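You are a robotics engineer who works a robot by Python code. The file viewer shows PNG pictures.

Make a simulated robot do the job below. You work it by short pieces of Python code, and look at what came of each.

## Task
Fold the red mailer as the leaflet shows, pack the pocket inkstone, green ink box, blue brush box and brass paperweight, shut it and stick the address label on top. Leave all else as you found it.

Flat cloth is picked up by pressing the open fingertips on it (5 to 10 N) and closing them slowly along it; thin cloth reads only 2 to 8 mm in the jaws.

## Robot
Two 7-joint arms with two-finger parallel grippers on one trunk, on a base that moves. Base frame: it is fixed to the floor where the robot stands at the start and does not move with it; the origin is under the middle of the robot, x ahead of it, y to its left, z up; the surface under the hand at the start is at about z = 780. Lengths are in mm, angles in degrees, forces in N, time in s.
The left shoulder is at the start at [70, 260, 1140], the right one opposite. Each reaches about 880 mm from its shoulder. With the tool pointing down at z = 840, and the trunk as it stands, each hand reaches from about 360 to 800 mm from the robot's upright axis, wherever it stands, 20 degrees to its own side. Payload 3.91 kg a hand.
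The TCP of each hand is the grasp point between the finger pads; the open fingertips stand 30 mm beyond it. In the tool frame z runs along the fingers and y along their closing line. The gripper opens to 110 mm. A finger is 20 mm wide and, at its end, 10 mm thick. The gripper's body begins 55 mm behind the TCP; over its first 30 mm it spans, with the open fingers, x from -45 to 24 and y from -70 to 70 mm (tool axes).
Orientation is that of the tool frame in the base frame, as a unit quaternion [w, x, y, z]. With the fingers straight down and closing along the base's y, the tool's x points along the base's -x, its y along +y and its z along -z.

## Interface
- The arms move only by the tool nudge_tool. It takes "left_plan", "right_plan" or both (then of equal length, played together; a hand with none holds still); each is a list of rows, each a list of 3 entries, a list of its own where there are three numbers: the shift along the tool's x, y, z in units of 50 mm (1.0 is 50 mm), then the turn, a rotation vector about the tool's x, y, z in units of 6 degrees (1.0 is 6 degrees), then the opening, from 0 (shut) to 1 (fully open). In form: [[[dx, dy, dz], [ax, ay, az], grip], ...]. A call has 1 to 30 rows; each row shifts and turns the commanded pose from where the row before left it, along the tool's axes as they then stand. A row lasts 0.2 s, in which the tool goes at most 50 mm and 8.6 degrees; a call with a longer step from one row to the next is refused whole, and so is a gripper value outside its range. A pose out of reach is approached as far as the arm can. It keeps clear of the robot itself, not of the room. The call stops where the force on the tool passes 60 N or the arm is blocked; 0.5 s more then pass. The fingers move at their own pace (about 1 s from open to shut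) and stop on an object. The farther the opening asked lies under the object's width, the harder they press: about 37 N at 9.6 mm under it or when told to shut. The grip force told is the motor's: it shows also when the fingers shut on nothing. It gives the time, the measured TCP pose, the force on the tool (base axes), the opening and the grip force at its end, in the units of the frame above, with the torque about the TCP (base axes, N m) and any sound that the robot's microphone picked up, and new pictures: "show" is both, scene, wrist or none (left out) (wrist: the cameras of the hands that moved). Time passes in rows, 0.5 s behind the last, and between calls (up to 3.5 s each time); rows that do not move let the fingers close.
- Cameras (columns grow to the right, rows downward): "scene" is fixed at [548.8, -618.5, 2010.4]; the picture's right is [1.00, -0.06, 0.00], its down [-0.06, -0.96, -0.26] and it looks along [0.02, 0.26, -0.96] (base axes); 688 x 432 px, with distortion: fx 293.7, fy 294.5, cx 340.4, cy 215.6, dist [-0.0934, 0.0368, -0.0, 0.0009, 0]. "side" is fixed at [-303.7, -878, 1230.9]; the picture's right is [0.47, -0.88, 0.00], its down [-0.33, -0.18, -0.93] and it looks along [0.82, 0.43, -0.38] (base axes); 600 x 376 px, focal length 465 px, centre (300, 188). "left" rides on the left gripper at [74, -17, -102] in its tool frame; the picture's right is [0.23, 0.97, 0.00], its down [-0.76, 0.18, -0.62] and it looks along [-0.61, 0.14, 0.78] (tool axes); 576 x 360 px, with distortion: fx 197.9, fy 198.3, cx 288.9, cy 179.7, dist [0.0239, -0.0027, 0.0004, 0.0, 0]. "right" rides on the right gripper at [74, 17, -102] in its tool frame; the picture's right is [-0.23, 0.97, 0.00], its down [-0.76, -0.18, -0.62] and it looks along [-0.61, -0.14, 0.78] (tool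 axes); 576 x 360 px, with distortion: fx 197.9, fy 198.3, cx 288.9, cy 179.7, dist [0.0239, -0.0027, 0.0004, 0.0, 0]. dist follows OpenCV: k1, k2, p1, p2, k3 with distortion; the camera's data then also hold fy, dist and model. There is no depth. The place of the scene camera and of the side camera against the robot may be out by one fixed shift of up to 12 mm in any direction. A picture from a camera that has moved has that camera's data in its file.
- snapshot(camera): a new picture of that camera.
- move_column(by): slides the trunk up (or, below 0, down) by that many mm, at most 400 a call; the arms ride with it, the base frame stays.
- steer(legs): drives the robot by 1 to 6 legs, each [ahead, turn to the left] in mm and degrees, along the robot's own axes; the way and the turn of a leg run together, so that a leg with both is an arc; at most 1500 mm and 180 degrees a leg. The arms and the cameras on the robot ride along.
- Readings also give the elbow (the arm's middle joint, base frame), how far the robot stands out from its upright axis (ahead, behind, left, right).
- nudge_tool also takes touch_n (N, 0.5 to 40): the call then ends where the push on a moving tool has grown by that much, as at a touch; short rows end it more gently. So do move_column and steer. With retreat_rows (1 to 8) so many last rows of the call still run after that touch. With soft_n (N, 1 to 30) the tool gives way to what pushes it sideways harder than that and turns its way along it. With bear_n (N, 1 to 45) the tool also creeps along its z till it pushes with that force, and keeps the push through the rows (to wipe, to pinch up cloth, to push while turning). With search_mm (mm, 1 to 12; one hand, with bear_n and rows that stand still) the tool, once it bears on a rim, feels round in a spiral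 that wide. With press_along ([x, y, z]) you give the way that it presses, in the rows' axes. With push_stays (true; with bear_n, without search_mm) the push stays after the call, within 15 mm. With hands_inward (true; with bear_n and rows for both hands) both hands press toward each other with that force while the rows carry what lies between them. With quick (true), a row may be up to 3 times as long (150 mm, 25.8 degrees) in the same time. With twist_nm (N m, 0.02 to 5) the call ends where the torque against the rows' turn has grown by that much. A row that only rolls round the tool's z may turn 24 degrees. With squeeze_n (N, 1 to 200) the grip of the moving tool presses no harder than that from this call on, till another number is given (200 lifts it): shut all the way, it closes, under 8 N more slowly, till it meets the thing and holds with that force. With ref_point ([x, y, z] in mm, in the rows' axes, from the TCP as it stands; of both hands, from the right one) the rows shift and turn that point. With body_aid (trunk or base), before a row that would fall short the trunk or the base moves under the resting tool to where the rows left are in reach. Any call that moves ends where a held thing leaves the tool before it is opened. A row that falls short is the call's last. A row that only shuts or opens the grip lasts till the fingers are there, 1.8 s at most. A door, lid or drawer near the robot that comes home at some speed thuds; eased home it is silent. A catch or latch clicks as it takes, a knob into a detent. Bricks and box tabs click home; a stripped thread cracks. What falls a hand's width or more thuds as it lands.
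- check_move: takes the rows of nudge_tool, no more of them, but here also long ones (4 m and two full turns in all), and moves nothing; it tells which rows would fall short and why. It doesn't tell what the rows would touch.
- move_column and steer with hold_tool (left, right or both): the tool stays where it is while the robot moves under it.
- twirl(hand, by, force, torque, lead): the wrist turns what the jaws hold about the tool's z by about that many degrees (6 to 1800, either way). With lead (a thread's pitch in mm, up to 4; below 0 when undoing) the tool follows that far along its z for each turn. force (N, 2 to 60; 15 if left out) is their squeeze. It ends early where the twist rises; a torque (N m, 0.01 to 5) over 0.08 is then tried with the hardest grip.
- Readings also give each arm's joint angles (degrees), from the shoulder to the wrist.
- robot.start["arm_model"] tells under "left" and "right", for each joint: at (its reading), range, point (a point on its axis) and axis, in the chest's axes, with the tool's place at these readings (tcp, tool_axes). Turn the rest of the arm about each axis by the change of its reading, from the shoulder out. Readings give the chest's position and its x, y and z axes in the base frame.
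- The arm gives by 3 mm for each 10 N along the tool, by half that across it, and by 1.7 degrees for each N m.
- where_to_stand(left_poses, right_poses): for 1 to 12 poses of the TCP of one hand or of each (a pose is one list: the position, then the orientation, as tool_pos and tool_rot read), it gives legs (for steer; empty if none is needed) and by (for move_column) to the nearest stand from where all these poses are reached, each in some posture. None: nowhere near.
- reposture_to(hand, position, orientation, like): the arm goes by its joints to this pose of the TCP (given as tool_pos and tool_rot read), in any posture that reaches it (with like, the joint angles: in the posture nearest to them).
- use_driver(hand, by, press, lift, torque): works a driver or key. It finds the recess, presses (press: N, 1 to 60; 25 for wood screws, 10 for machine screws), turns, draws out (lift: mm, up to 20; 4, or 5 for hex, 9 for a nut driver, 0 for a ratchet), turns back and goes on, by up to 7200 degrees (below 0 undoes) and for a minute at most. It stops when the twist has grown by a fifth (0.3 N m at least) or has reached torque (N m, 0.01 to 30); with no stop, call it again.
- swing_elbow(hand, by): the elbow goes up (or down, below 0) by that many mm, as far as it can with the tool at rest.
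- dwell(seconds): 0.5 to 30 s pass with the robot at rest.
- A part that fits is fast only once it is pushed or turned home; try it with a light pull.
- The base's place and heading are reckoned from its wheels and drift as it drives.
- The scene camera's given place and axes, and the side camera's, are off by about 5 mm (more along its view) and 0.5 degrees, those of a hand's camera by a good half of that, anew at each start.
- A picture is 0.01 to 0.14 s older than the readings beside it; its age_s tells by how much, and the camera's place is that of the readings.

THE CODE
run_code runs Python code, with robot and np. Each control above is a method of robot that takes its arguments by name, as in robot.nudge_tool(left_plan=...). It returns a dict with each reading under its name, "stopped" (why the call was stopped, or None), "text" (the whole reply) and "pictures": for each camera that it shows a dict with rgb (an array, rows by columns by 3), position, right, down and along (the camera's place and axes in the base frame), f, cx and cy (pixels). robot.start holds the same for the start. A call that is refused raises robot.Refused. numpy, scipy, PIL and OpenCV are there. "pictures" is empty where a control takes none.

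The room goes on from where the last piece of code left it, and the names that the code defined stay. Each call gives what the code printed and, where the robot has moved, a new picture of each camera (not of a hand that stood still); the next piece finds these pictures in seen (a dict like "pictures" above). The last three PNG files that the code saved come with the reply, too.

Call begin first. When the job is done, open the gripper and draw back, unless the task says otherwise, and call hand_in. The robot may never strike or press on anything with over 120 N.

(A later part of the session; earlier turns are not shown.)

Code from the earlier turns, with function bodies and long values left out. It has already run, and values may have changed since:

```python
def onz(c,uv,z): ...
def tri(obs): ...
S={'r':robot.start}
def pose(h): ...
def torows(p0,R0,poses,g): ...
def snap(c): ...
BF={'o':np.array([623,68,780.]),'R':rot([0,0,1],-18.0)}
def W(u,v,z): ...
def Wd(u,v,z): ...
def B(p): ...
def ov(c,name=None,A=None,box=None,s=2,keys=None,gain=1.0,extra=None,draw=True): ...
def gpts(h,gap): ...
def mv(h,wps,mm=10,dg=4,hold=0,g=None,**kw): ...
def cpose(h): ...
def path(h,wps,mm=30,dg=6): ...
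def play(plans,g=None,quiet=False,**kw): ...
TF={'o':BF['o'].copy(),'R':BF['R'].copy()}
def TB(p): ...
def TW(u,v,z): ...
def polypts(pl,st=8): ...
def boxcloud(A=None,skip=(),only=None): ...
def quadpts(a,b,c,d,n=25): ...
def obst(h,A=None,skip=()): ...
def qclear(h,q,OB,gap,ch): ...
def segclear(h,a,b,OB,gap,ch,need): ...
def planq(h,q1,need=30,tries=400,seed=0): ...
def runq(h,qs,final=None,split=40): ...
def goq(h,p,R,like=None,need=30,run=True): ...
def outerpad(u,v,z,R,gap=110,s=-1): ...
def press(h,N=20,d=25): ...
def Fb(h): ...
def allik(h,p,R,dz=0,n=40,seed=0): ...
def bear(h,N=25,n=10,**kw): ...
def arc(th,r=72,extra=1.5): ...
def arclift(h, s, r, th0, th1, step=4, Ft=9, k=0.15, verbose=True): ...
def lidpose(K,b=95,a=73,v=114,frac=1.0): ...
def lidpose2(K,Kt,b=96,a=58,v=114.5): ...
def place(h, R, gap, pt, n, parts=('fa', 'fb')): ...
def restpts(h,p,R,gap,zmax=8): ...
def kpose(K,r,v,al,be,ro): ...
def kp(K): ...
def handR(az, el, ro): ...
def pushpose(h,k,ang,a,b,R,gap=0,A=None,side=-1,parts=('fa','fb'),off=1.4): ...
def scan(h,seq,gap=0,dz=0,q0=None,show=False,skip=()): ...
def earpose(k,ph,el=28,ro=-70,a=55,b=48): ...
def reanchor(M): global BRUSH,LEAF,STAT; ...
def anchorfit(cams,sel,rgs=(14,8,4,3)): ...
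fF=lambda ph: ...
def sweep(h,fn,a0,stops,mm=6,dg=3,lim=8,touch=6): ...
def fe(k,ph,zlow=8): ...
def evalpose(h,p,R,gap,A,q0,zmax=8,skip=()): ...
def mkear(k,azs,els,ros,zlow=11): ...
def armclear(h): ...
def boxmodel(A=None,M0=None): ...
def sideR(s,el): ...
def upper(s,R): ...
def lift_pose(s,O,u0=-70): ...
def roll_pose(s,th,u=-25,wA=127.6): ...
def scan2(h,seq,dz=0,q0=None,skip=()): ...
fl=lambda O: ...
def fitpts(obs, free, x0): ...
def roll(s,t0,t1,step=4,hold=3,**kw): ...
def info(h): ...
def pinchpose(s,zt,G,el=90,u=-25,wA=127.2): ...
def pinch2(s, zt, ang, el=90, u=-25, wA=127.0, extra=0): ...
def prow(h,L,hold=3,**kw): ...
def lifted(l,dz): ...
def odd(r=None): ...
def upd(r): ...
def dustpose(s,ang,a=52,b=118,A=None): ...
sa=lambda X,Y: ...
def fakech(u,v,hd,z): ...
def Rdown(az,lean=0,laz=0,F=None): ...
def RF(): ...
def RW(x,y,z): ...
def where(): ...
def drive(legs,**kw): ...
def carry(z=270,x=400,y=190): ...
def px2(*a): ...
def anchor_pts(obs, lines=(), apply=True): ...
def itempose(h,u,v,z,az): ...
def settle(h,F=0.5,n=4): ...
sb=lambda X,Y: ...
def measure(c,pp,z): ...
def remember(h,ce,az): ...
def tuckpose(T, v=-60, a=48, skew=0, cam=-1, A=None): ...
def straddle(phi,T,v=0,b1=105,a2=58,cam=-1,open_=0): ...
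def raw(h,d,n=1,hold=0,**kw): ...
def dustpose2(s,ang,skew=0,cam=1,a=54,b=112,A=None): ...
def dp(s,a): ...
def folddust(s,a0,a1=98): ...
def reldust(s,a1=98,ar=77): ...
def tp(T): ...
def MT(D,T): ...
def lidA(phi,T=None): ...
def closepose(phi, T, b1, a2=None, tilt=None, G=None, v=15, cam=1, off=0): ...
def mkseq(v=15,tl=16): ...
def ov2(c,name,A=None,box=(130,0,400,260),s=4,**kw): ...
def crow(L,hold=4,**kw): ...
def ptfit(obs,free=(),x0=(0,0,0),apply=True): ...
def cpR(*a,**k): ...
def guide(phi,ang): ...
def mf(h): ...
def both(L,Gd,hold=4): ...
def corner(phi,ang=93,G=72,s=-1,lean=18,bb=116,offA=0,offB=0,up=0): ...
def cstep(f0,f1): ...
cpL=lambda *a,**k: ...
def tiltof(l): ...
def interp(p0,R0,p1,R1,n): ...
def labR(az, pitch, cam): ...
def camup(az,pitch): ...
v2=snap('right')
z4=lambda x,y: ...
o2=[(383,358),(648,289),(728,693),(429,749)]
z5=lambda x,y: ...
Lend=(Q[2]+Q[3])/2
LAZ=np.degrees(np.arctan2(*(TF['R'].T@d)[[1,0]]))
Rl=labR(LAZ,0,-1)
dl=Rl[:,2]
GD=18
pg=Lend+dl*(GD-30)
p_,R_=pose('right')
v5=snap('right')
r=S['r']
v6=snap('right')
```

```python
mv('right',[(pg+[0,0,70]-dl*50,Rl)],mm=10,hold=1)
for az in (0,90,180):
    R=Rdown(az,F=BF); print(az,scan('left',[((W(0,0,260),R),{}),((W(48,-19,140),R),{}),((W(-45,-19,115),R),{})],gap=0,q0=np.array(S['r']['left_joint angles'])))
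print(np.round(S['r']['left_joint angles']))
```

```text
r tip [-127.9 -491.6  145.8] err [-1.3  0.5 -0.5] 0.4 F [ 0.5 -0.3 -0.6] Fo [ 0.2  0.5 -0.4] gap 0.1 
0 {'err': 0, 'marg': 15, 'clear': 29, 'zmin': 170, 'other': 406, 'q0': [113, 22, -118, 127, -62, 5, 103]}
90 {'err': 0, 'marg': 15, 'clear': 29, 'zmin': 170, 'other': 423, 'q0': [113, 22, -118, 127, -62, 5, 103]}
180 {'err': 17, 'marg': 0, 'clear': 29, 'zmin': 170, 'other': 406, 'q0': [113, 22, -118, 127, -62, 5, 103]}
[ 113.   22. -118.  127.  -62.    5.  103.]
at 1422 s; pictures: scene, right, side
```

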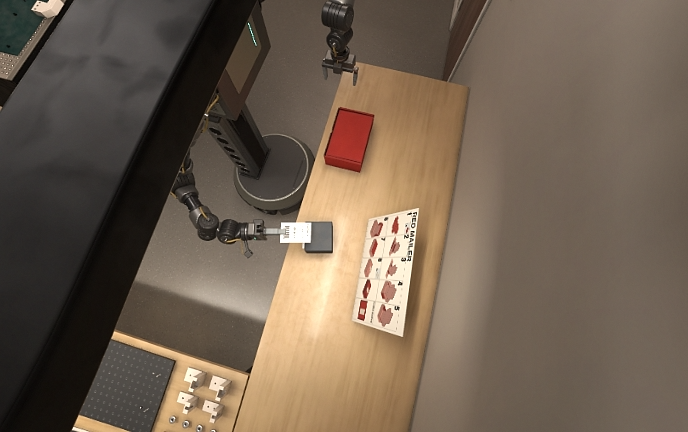

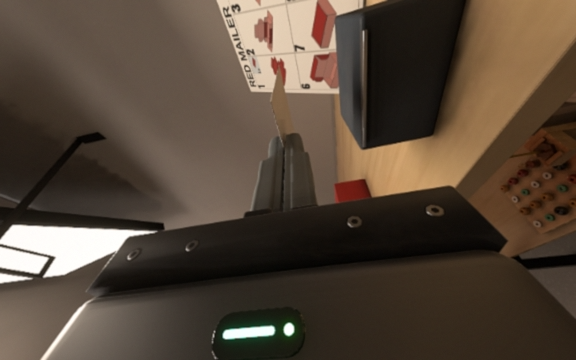

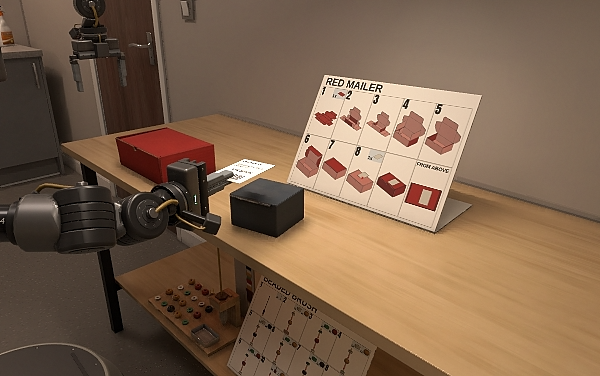

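```python
R0_=Rdown(0,F=BF); print(np.round(BF['R'].T@R0_,2))
mv('left',[(W(5,10,265),R0_)],mm=20,dg=8,hold=4,g=1)
t1=snap('left'); ov(t1,'l.png',s=3,box=(100,0,480,230),gain=1.4,keys=['D','SL','SR','F'])
R1_=Rdown(0,lean=20,laz=0,F=BF); print(np.round(BF['R'].T@R1_,2))
mv('left',[(W(-10,10,205),R1_)],mm=20,dg=8,hold=4)
t2=snap('left'); ov(t2,'l2.png',s=3,box=(100,0,480,230),gain=1.4,keys=['D','SL','SR','F'])
```

```text
[[ 1.  0.  0.]
 [-0. -1.  0.]
 [ 0.  0. -1.]]
l tip [  3.4   9.5 234.4] err [-1.6 -0.5 -0.6] 0.2 F [-0.3  0.1 -1.3] Fo [-0.3  0.4 -0.3] gap 109.7 
[[ 0.94  0.    0.34]
 [-0.   -1.   -0.  ]
 [ 0.34  0.   -0.94]]
l tip [  0.9   9.3 177.5] err [ 0.5 -0.6  0.6] 0.4 F [-0.8 -0.1  0.2] Fo [ 0.2 -0.   0.3] gap 109.7
at 1427 s; pictures: scene, left, side, l.png, l2.png
```

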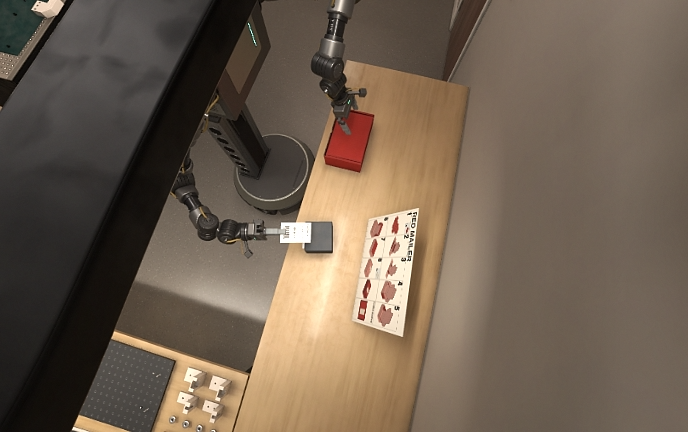

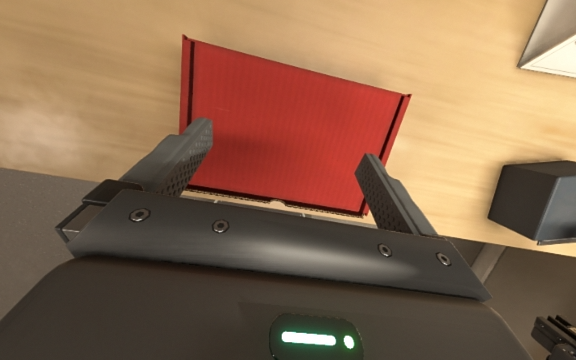

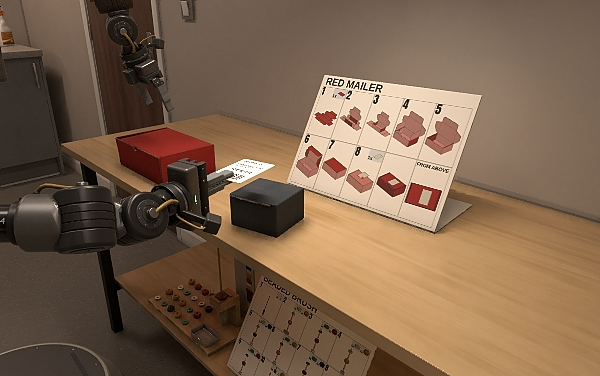

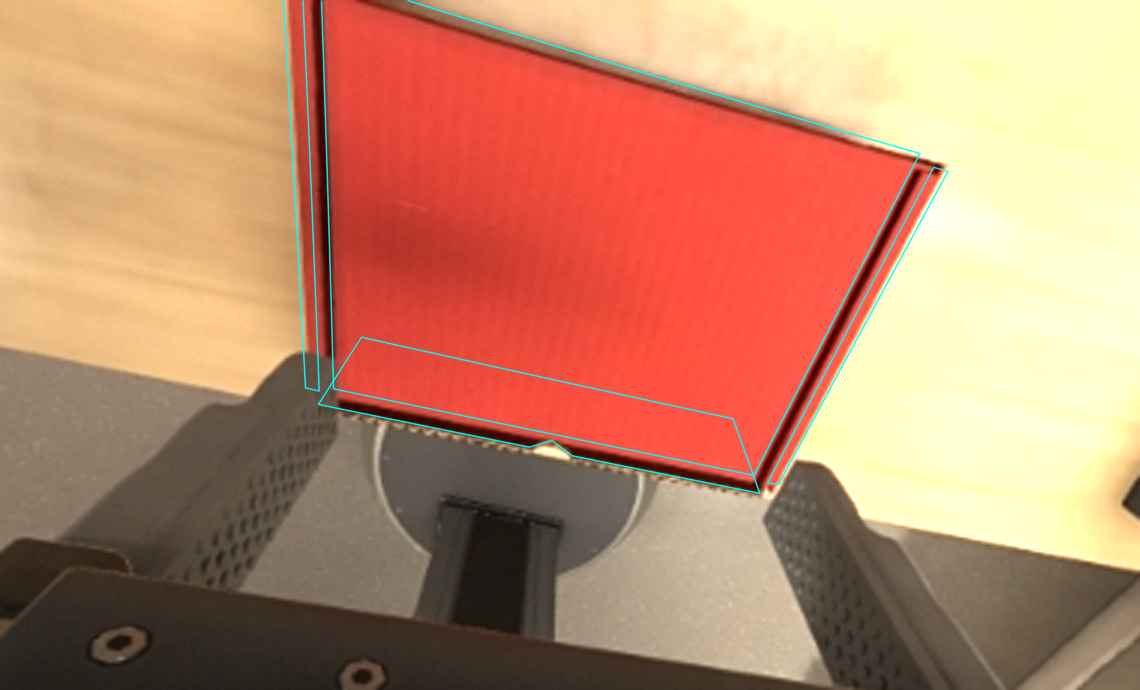

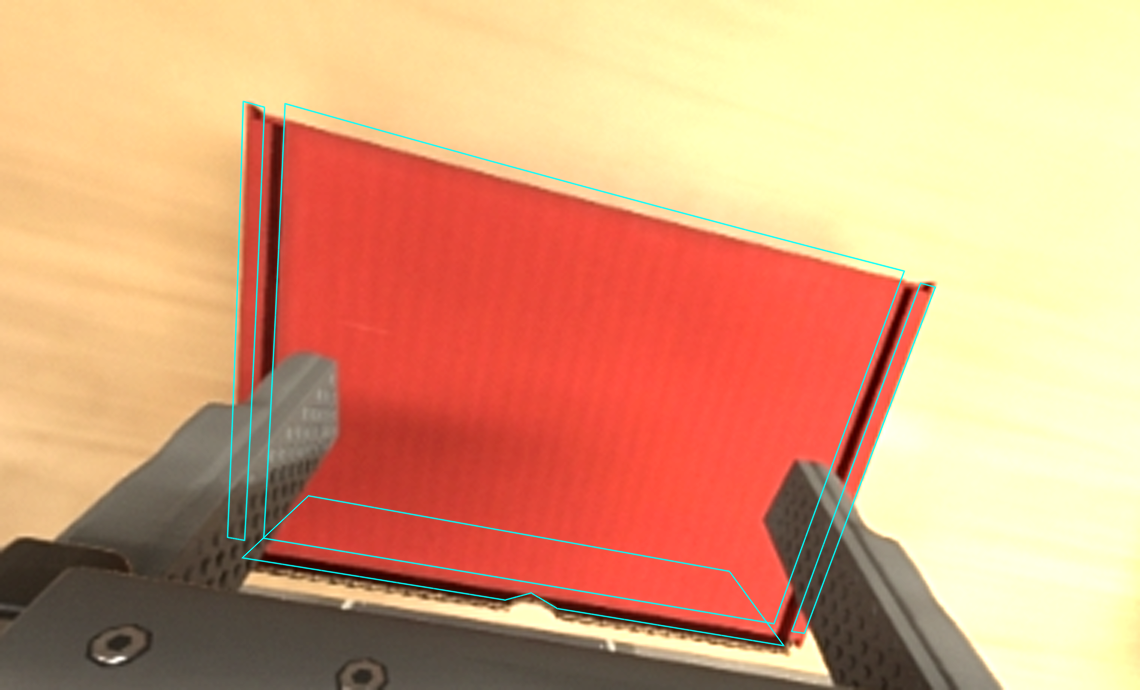

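```python
z3=lambda x,y:np.array([100+(x+0.5)/3-0.5,(y+0.5)/3-0.5])
cs_=[((284,124),85),((906,284),85),((776,634),80.5),((264,553),80.5)]
Q=np.array([onz(t2,z3(*uv)[None],780+z)[0] for uv,z in cs_]); print(np.round(B(Q),1))
for a,b in (((917,171),(906,284)),((754,481),(776,634)),((338,396),(264,553))):
    q,e=tri([(t1,z3(*a)),(t2,z3(*b))]); print(np.round(B(q),1),e)
LIDC=B(Q).mean(0); dv=B(Q[0]-Q[1]+Q[3]-Q[2]+BF['o']); lyaw=np.degrees(np.arctan2(-dv[0],dv[1])); print(LIDC,lyaw)
G=gpts('right',0)
for k in ('fa','fb','body','cam'):
    P=G[k]; print(k,P.min(0),P.max(0))
P=G['fa']
for z in (30,25,20,15,10,0,-10,-20,-30,-40,-50):
    m=np.abs(P[:,2]-z)<3
    if m.any(): print(z,np.abs(P[m,1]).max(),end='; ')
```

```text
[[  73.7  115.3   85. ]
 [  75.4 -117.9   85. ]
 [ -81.8 -119.1   80.5]
 [ -83.4  115.4   80.5]]
[  74.4 -115.4   89.3] [array([-0.1, -0.1]), array([0.1, 0.1])]
[ -82.6 -120.2   77.5] [array([0.2, 0.3]), array([-0.4, -0.4])]
[-88.  118.6  67.9] [array([-0.8,  0.3]), array([ 1. , -0.4])]
[-4.02675648 -1.57368222 82.75      ] 0.40188758439505795
fa [-10.   0. -55.] [10. 15. 30.]
fb [-10. -15. -55.] [10. -0. 30.]
body [ -45.  -62. -235.] [ 45.  62. -55.]
cam [  58.   -1. -128.] [ 92.  35. -92.]
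30 10.0; 25 10.0; 20 10.0; 15 10.0; 10 10.0; 0 15.0; -10 15.0; -20 15.0; -30 15.0; -40 15.0; -50 15.0;
at 1427 s; pictures: none, as the robot has not moved
```

```python
mv('left',[(W(55,10,250),R0_)],mm=20,dg=8,g=0)
baz=np.degrees(np.arctan2(*(TF['R'].T@BF['R'][:,0])[[1,0]]))+lyaw
FAR=np.array([53.6,-20.5,84.6])
def labpose(th,far=FAR,up=0,yaw=0):
    R=labR(baz+yaw,th,-1); return W(*far)+[0,0,up]-R@np.array([2.4,0,128.0]),R
pH,RH=labpose(9,up=50)
mid=(W(-85,-300,165),labR(10,4,-1))
ps=path('right',[mid,(pH,RH)],mm=25,dg=4); print(len(ps))
rows=torows(*cpose('right'),ps+[labpose(9)],0.0)
print(robot.check_move(right_plan=rows)['text'][:900])
print(scan('right',[(x,{}) for x in ps[::3]+[labpose(9)]],gap=0,q0=np.array(S['r']['right_joint angles']),show=True))
```

```text
l tip [ 53.4  10.  221. ] err [-1.6  0.   1. ] 0.2 F [-0.3  0.1  0.5] Fo [ 0.7 -0.8  1. ] gap 0.0 
21
every row is in reach
{} [-148. -478.  149.] [-31.  22.  36. 109. -35.  19. -61.] [  0.  35.  94.  87. 460.]
{} [-124. -411.  155.] [-31.  20.  26. 118. -26.   7. -61.] [  0.  26.  77.  94. 392.]
{} [-101. -344.  161.] [-29.  21.  10. 124. -12.  -5. -66.] [  0.  20.  93. 102. 325.]
{} [ -84. -277.  164.] [-24.  23. -11. 128.   8. -15. -75.] [  0.  16. 114. 101. 263.]
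{} [ -81. -206.  162.] [-17.  21. -32. 128.  29. -20. -89.] [  0.  16.  89.  81. 213.]
{} [ -78. -136.  159.] [ -12.   12.  -46.  125.   44.  -20. -103.] [  0.  19.  58.  62. 164.]
{} [-75. -66. 156.] [  -9.    1.  -53.  118.   52.  -17. -111.] [  0.  24.  55.  56. 119.]
{} [-73. -19. 105.] [  -7.   -4.  -56.  102.   55.   -9. -104.] [  0.  19.   8.  52. 140.]
{'err': 0, 'marg': 16, 'clear': 8, 'zmin': 52, 'other': 119, 'q0': [-28, 21, 44, 105, -46, 21, -63]}
at 1429 s; pictures: scene, left, side
```

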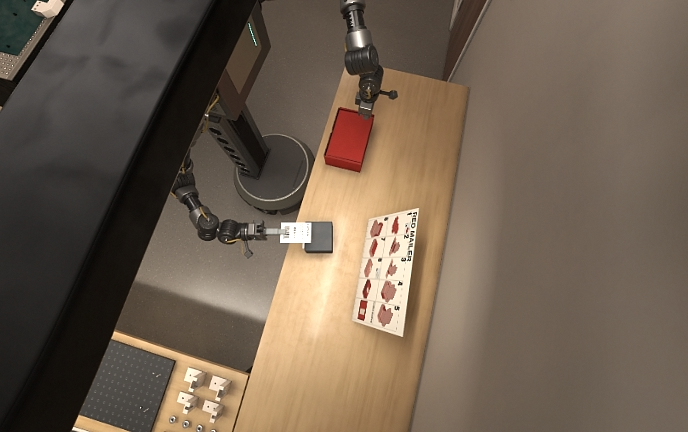

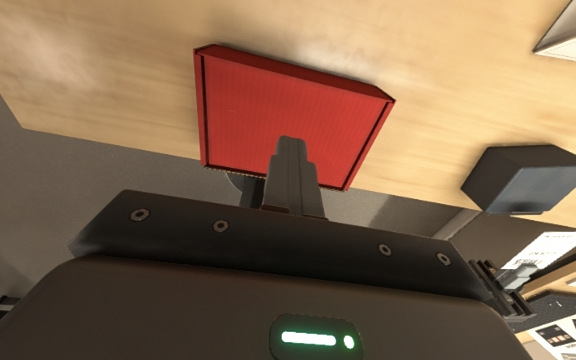

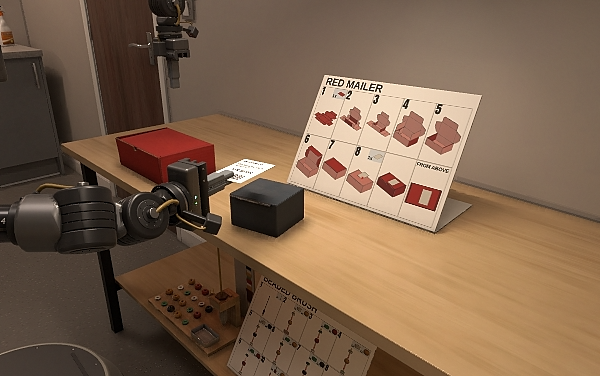

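```python
mv('right',[mid],mm=15,dg=3)
mv('right',[(pH,RH)],mm=15,dg=3,hold=2)
armclear('right')
mv('right',[labpose(9,up=14)],mm=6,hold=3)
mv('left',[(W(45,0,235),R0_)],mm=10,hold=3,g=1)
def labcorners():
    p,R=pose('right'); return np.array([p+R@[x,0,z] for x,z in ((-36.5,128),(41.4,128),(41.4,11.7),(-36.5,11.7))])
t3=snap('left'); ov(t3,'l.png',s=4,box=(160,0,440,230),gain=1.1,draw=False,extra=[labcorners()])
cr=snap('right'); ov(cr,'r.png',s=4,box=(160,0,420,220),draw=False,gain=1.5)
print(np.round(B(labcorners()),1))
```

```text
r tip [ -57.8 -292.6  162.9] err [-2.2  2.2 -0.1] 0.2 F [ 0.3 -0.1  0.6] Fo [-0.4  0.4  0.3] gap 0.1 
r tip [-44.  -18.5 150.1] err [-0.7  0.2  0.3] 0.2 F [-0.8 -0.1 -0.3] Fo [-0.1  0.5  0.6] gap 0.1 
static clearance arm 408 hand 337 elbow [-481. -190.  122.] [  -8.   -7.  -56.  111.   56.  -14. -115.]
r tip [-43.9 -17.8 114.6] err [-0.7  0.9  0.8] 0.3 F [-0.7  0.5  0. ] Fo [-0.3  0.4  0.2] gap 0.1 
l tip [ 45.2   0.3 207. ] err [0.3 0.3 2. ] 0.1 F [ 0.2 -0.3 -0.1] Fo [ 0.6  0.4 -0.9] gap 109.7 
[[ 52.5  19.7  99.1]
 [ 53.3 -58.2  99. ]
 [-61.5 -59.4 117.7]
 [-62.3  18.5 117.7]]
at 1441 s; pictures: scene, right, left, side, l.png, r.png
```

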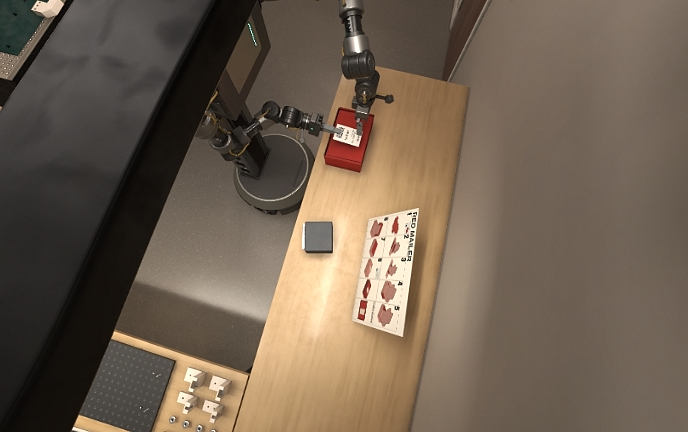

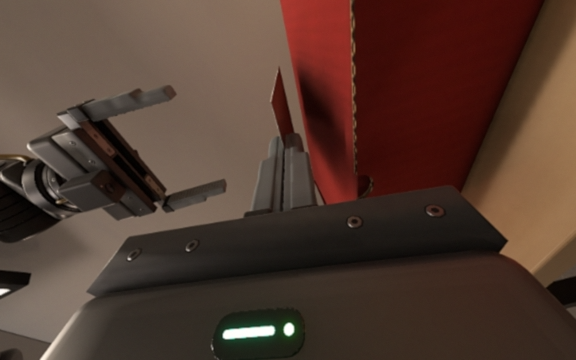

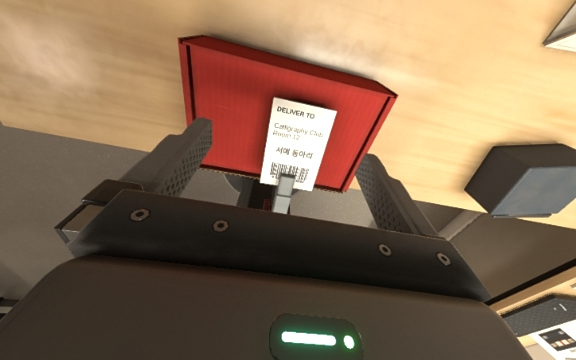

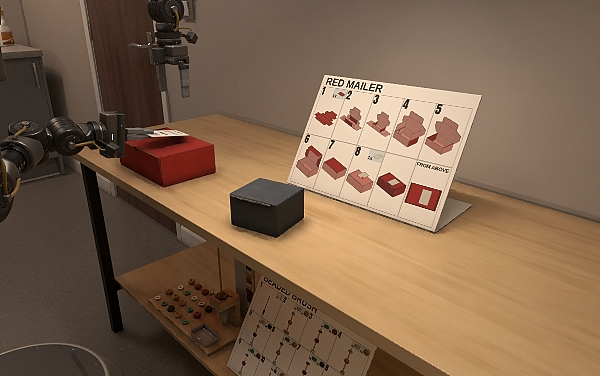

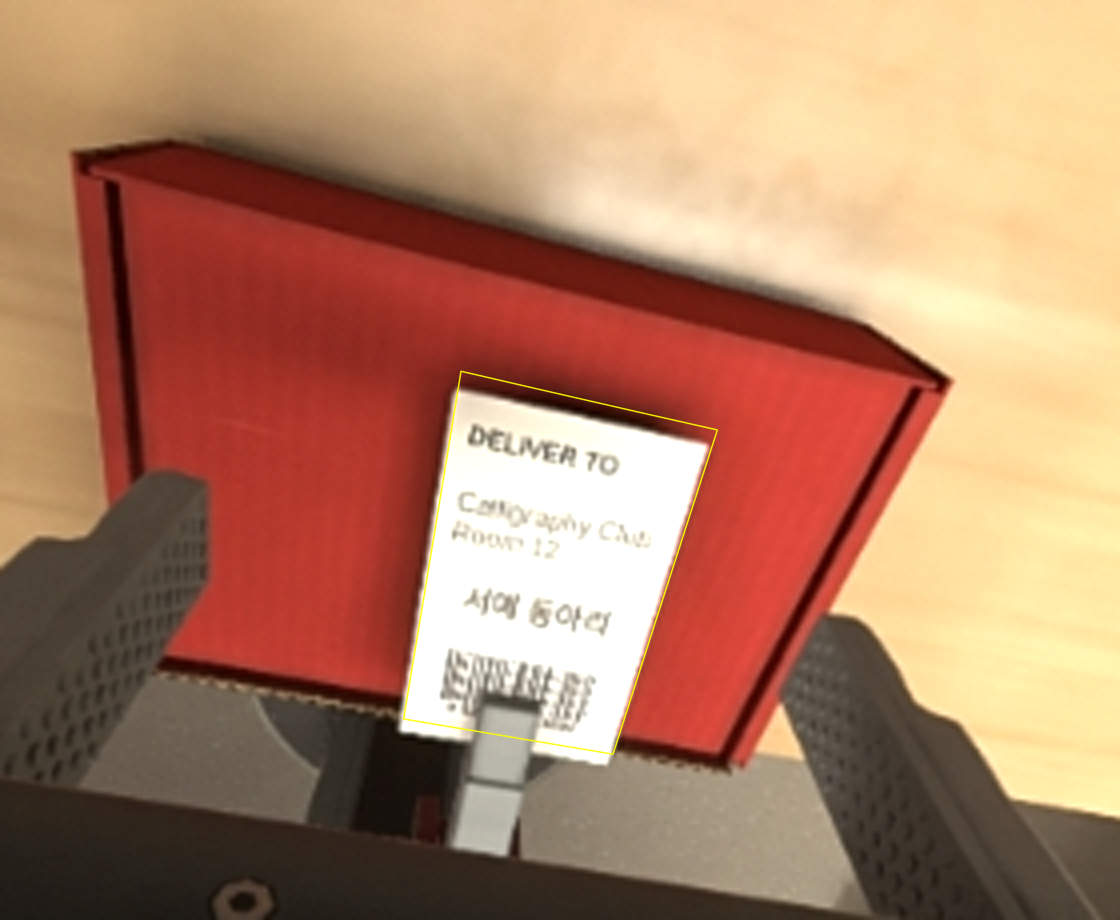

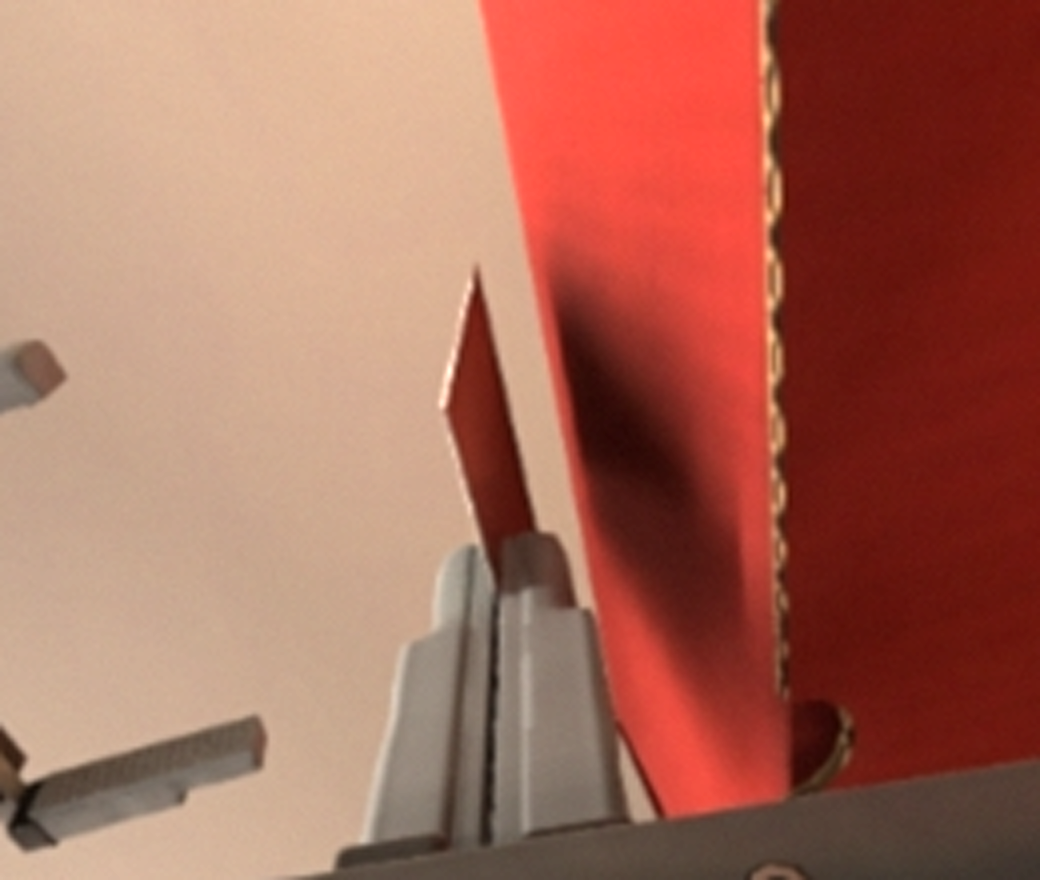

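```python
zz=lambda x,y:np.array([160+(x+0.5)/4-0.5,(y+0.5)/4-0.5])
Lq=np.array([onz(t3,zz(*uv)[None],780+z)[0] for uv,z in (((456,388),99.5),((709,443),99.5),((608,766),118),((399,731),118))])
Dq=np.array([onz(t3,zz(*uv)[None],780+z)[0] for uv,z in (((120,182),85),((909,387),85),((724,754),80.5),((160,657),80.5))])
print(np.round(B(Lq),1),np.round(B(Lq).mean(0),1)); print(np.round(B(Dq),1),np.round(B(Dq).mean(0),1))
yw=lambda Q:np.degrees(np.arctan2(*((B(Q)[0]+B(Q)[1]-B(Q)[2]-B(Q)[3])[[1,0]])))
print(yw(Lq),yw(Dq))
z6=lambda x,y:np.array([160+(x+0.5)/4-0.5,(y+0.5)/4-0.5])
for uv,uv2 in (((477,264),(709,443)),((444,410),(608,766))):
    q,e=tri([(cr,z6(*uv)),(t3,zz(*uv2))]); print(np.round(B(q),1),e)
```

```text
[[ 47.7  20.2  99.5]
 [ 49.1 -57.3  99.5]
 [-67.5 -59.4 118. ]
 [-68.2  19.2 118. ]] [ -9.7 -19.3 108.8]
[[  74.1  115.8   85. ]
 [  74.3 -115.    85. ]
 [ -81.  -119.4   80.5]
 [ -83.3  115.4   80.5]] [-4.  -0.8 82.8]
0.7767383509864085 0.8769971284094185
[ 49.5 -58.5 100.4] [array([0.7, 1.4]), array([1.2, 0.2])]
[-66.4 -60.5 119. ] [array([1. , 2.6]), array([0.9, 0. ])]
at 1441 s; pictures: none, as the robot has not moved
```

```python
FAR=np.array([58.1,-21.2,84.6])
mv('right',[labpose(9,FAR,up=14)],mm=3,hold=1)
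mv('right',[labpose(9,FAR,up=4)],mm=3,hold=4); print(np.round(mf('right'),1),S['r']['right_moment'])
mv('left',[(W(50,-20,150),R0_)],mm=12,hold=2,g=0)
cr=snap('right'); ov(cr,'r.png',s=5,box=(200,0,380,170),draw=False,gain=1.5)
mv('right',[labpose(9,FAR,up=0.5)],mm=2,hold=5); print(np.round(mf('right'),1),S['r']['right_moment'])
mv('left',[(W(50,-20,127),R0_)],mm=6,hold=3)
cr=snap('right'); ov(cr,'r2.png',s=5,box=(200,0,380,170),draw=False,gain=1.5)
cl=snap('left'); ov(cl,'l.png',s=3,box=(100,0,480,230),gain=1.1,draw=False)
```

```text
r tip [-39.7 -20.2 115.7] err [-1.  -0.7  1.9] 0.2 F [0.3 0.1 0.1] Fo [ 0.5  0.2 -0.1] gap 0.1 
r tip [-38.4 -19.5 105.7] err [ 0.3 -0.1  1.9] 0.2 F [-0.6  0.1  0.8] Fo [ 0.3  0.8 -0.3] gap 0.1 
[-0.1 -0.2  0.1] [0.04, 0.01, -0.03]
l tip [ 49.3 -20.1 123.5] err [-0.7 -0.2  3.5] 0.2 F [-0.5  1.6 -0.1] Fo [ 0.9  0.3 -0.1] gap 0.1 
r tip [-38.3 -19.3 102. ] err [0.4 0.1 1.7] 0.2 F [-0.2  0.5 -0.1] Fo [-0.1  0.4 -0.5] gap 0.1 
[-0.1 -0.1  0.1] [-0.02, -0.01, -0.02]
l tip [ 47.  -20.7  97.8] err [-3.1 -0.7  0.8] 0.1 F [-0.2 -0.1  0.5] Fo [ 0.  -0.1  0. ] gap 0.1
at 1449 s; pictures: scene, right, left, side, r.png, r2.png, l.png
```

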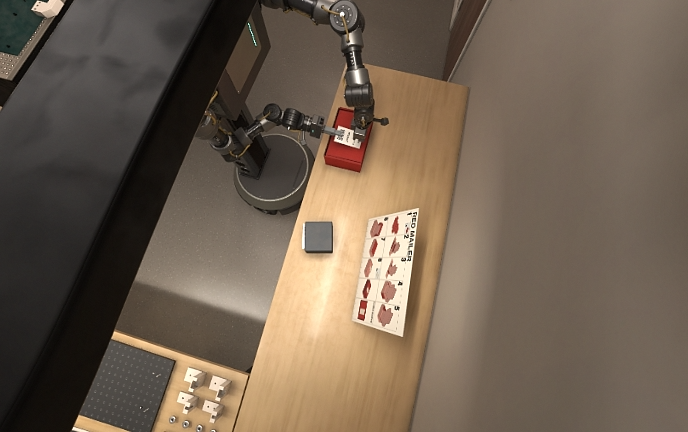

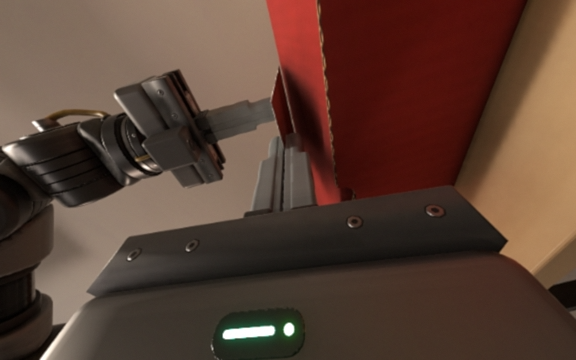

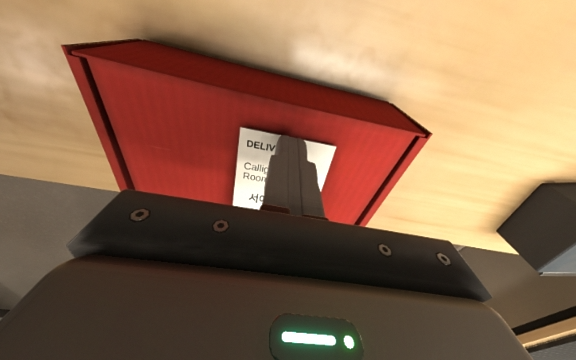

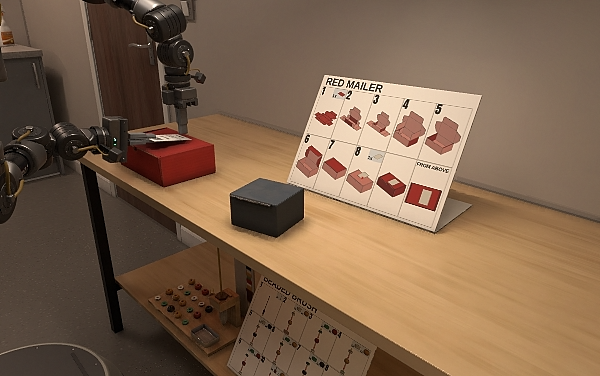

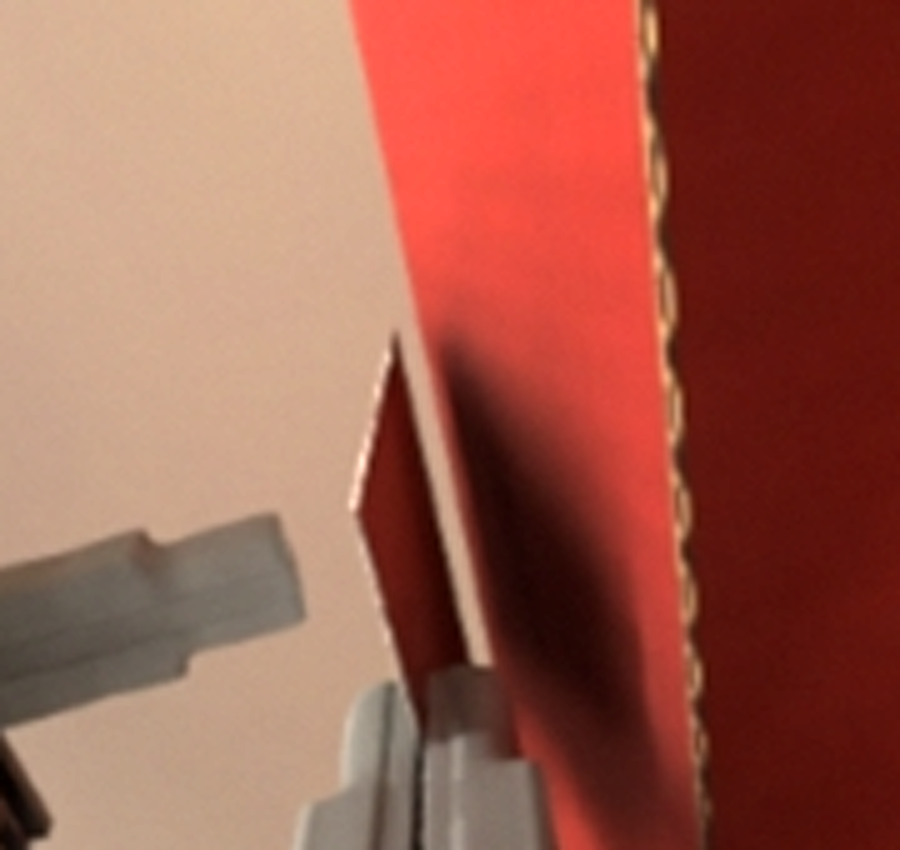

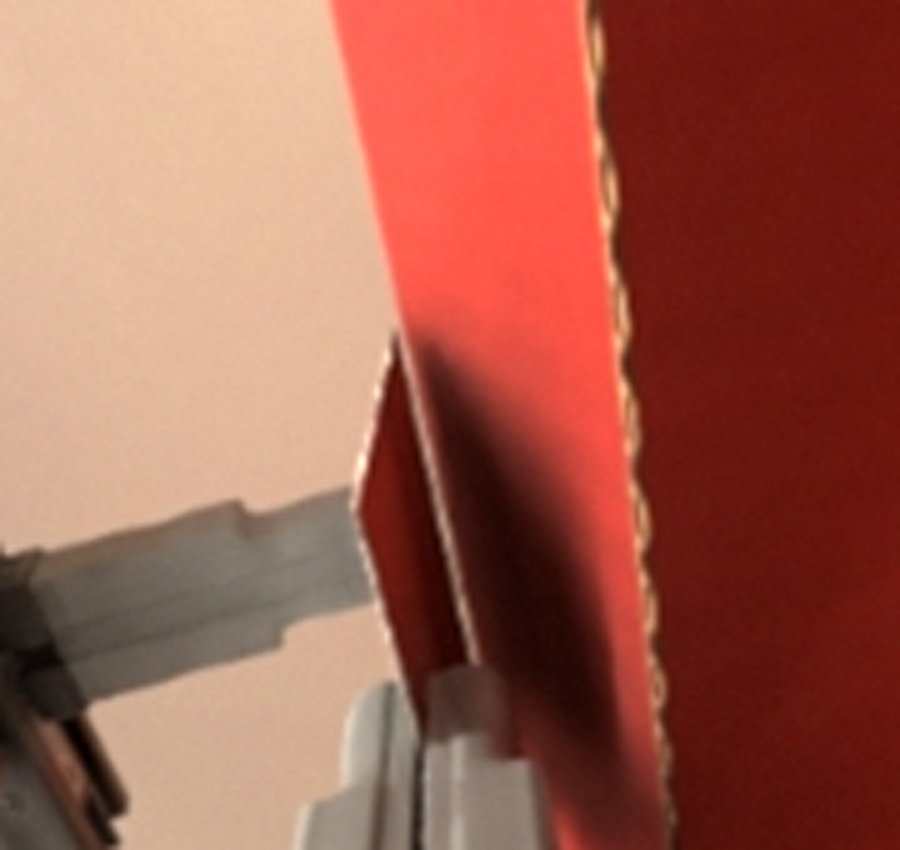

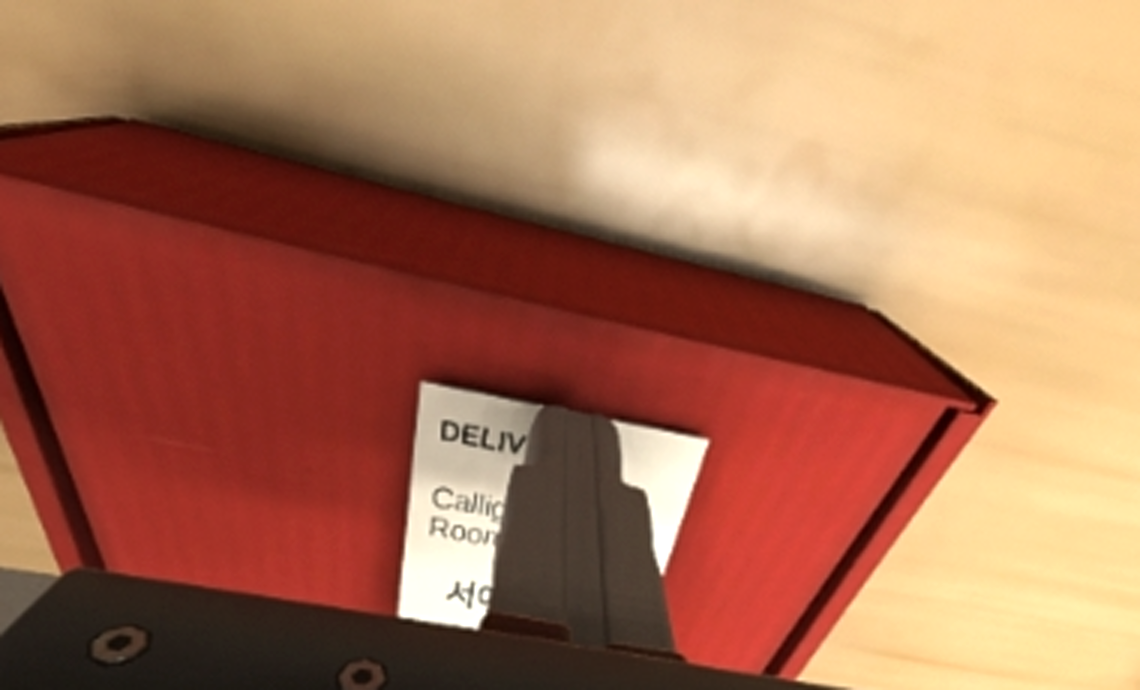

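```python
mv('right',[labpose(9,FAR,up=-2)],mm=2,hold=4); print(np.round(mf('right'),1))
for zt in (92,89.5,88,86.5,85.5,84.5,83.5,82.5):
    play({'left':[(W(51,-20,zt+30),R0_)]*6},quiet=True); F=mf('left'); print(zt,np.round(B(pose('left')[0])-[0,0,30],1),np.round(F,1),np.round(mf('right'),1))
    if F[2]>1.5: break
zpin=zt
cr=snap('right'); ov(cr,'r2.png',s=5,box=(200,0,380,170),draw=False,gain=1.5)
```

```text
r tip [-40.  -17.7 100. ] err [-1.3  1.7  2.2] 0.2 F [-0.3  0.1  0.1] Fo [0.5 0.2 0.8] gap 0.1 
[ 0.1 -0.  -0.1]
92 [ 48.8 -21.5  92.3] [-0.1  0.3  0.1] [0.2 0.1 0. ]
89.5 [ 49.5 -21.   89.3] [ 0.   0.1 -0.1] [-0.1 -0.1 -0.1]
88 [ 48.9 -21.7  88.3] [-0.   0.1 -0.1] [-0.3  0.1 -0.2]
86.5 [ 50.6 -20.7  87.3] [ 0.2  0.1 -0. ] [ 0.1 -0.3 -0.2]
85.5 [ 49.3 -20.4  86.3] [ 0.1 -0.4  0.6] [ 0.  -0.  -0.7]
84.5 [ 49.2 -21.6  85.4] [0.8 0.4 1.2] [-0.8 -0.  -1. ]
83.5 [ 49.3 -21.7  85.3] [-0.   0.3  2.8] [-0.3 -0.2 -1. ]
at 1459 s; pictures: scene, left, side, r2.png
```

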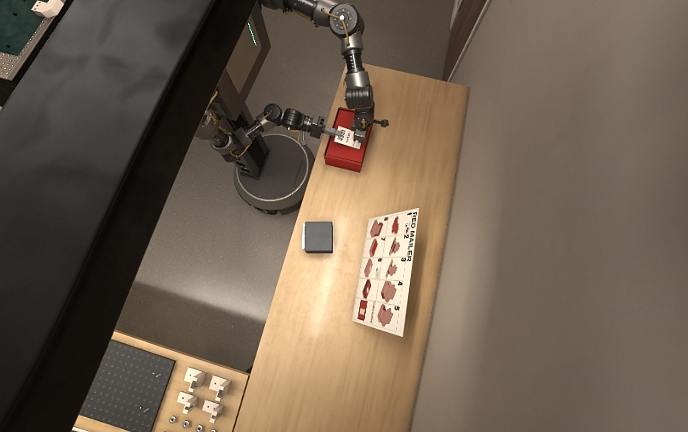

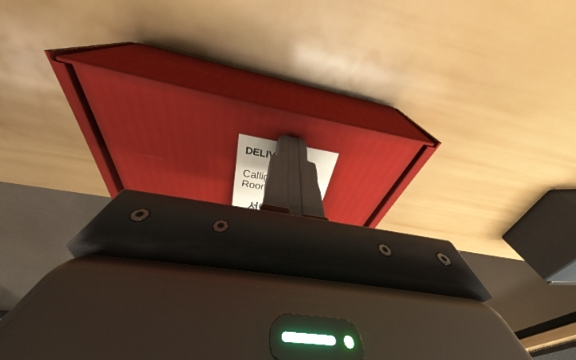

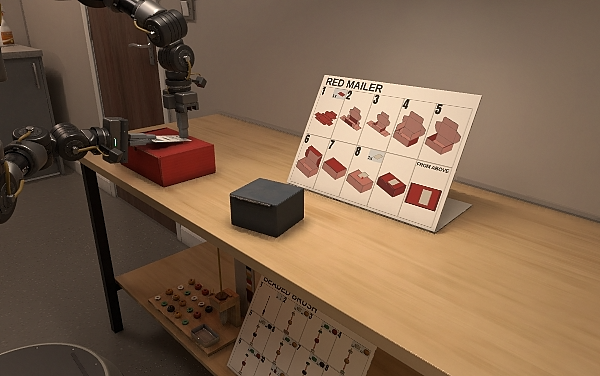

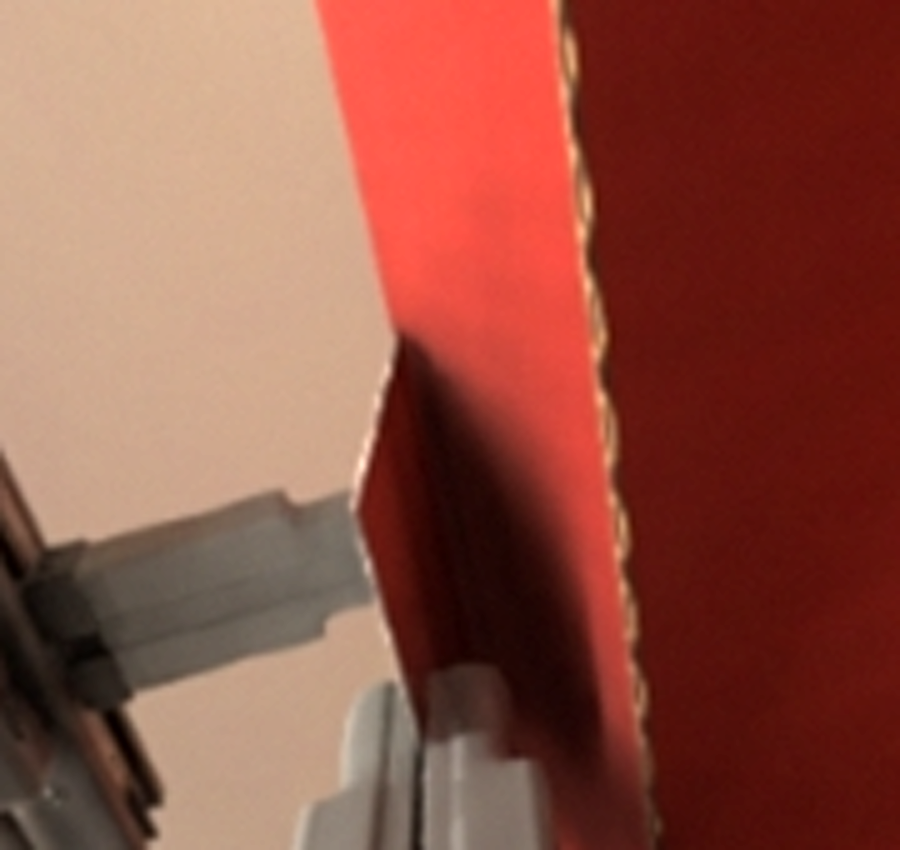

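```python
pr,Rr=cpose('right')
play({'right':[(pr+[0,0,z],Rr) for z in (0.5,1,1.5,2,2,2,2)]},g=6/110,quiet=True); print(S['r']['right_finger_gap'],np.round(mf('right'),1),np.round(mf('left'),1))
for d in (8,16,26):
    mv('right',[(pr+[0,0,2]-Wd(d,0,0),Rr)],mm=2,hold=3); print('   ',np.round(mf('right'),1),np.round(mf('left'),1))
    if np.linalg.norm(mf('right'))>3: break
cr=snap('right'); ov(cr,'r2.png',s=5,box=(200,0,380,170),draw=False,gain=1.5)
cl=snap('left'); ov(cl,'l.png',s=3,box=(100,0,480,230),gain=1.1,draw=False)
ov(snap('side'),'s.png',box=(100,90,240,200),s=8,draw=False)
```

```text
6.1 [-0.1  0.1 -0.6] [-0.2  0.4  2.5]
r tip [-47.8 -19.5 102.7] err [-1.  -0.   2.8] 0.2 F [-0.3 -0.4 -0.1] Fo [ 0.6 -0.2  2.5] gap 6.0 
    [ 0.3 -0.2 -0.3] [0.2 0.1 2.6]
r tip [-56.  -20.5 100.4] err [-1.3 -1.1  0.5] 0.2 F [-0.7 -0.7 -0.5] Fo [0.9 0.2 1.3] gap 6.0 
    [-0.1  0.3 -0.3] [ 0.2 -0.3  2.3]
r tip [-65.2 -18.3 102.2] err [-0.5  1.1  2.3] 0.2 F [-1.4 -0.5  1.5] Fo [-0.1  1.3 -0.2] gap 6.0 
    [-0.1  0.1  0.2] [ 0.1  0.4 -0.2]
at 1466 s; pictures: scene, right, side, r2.png, l.png, s.png
```

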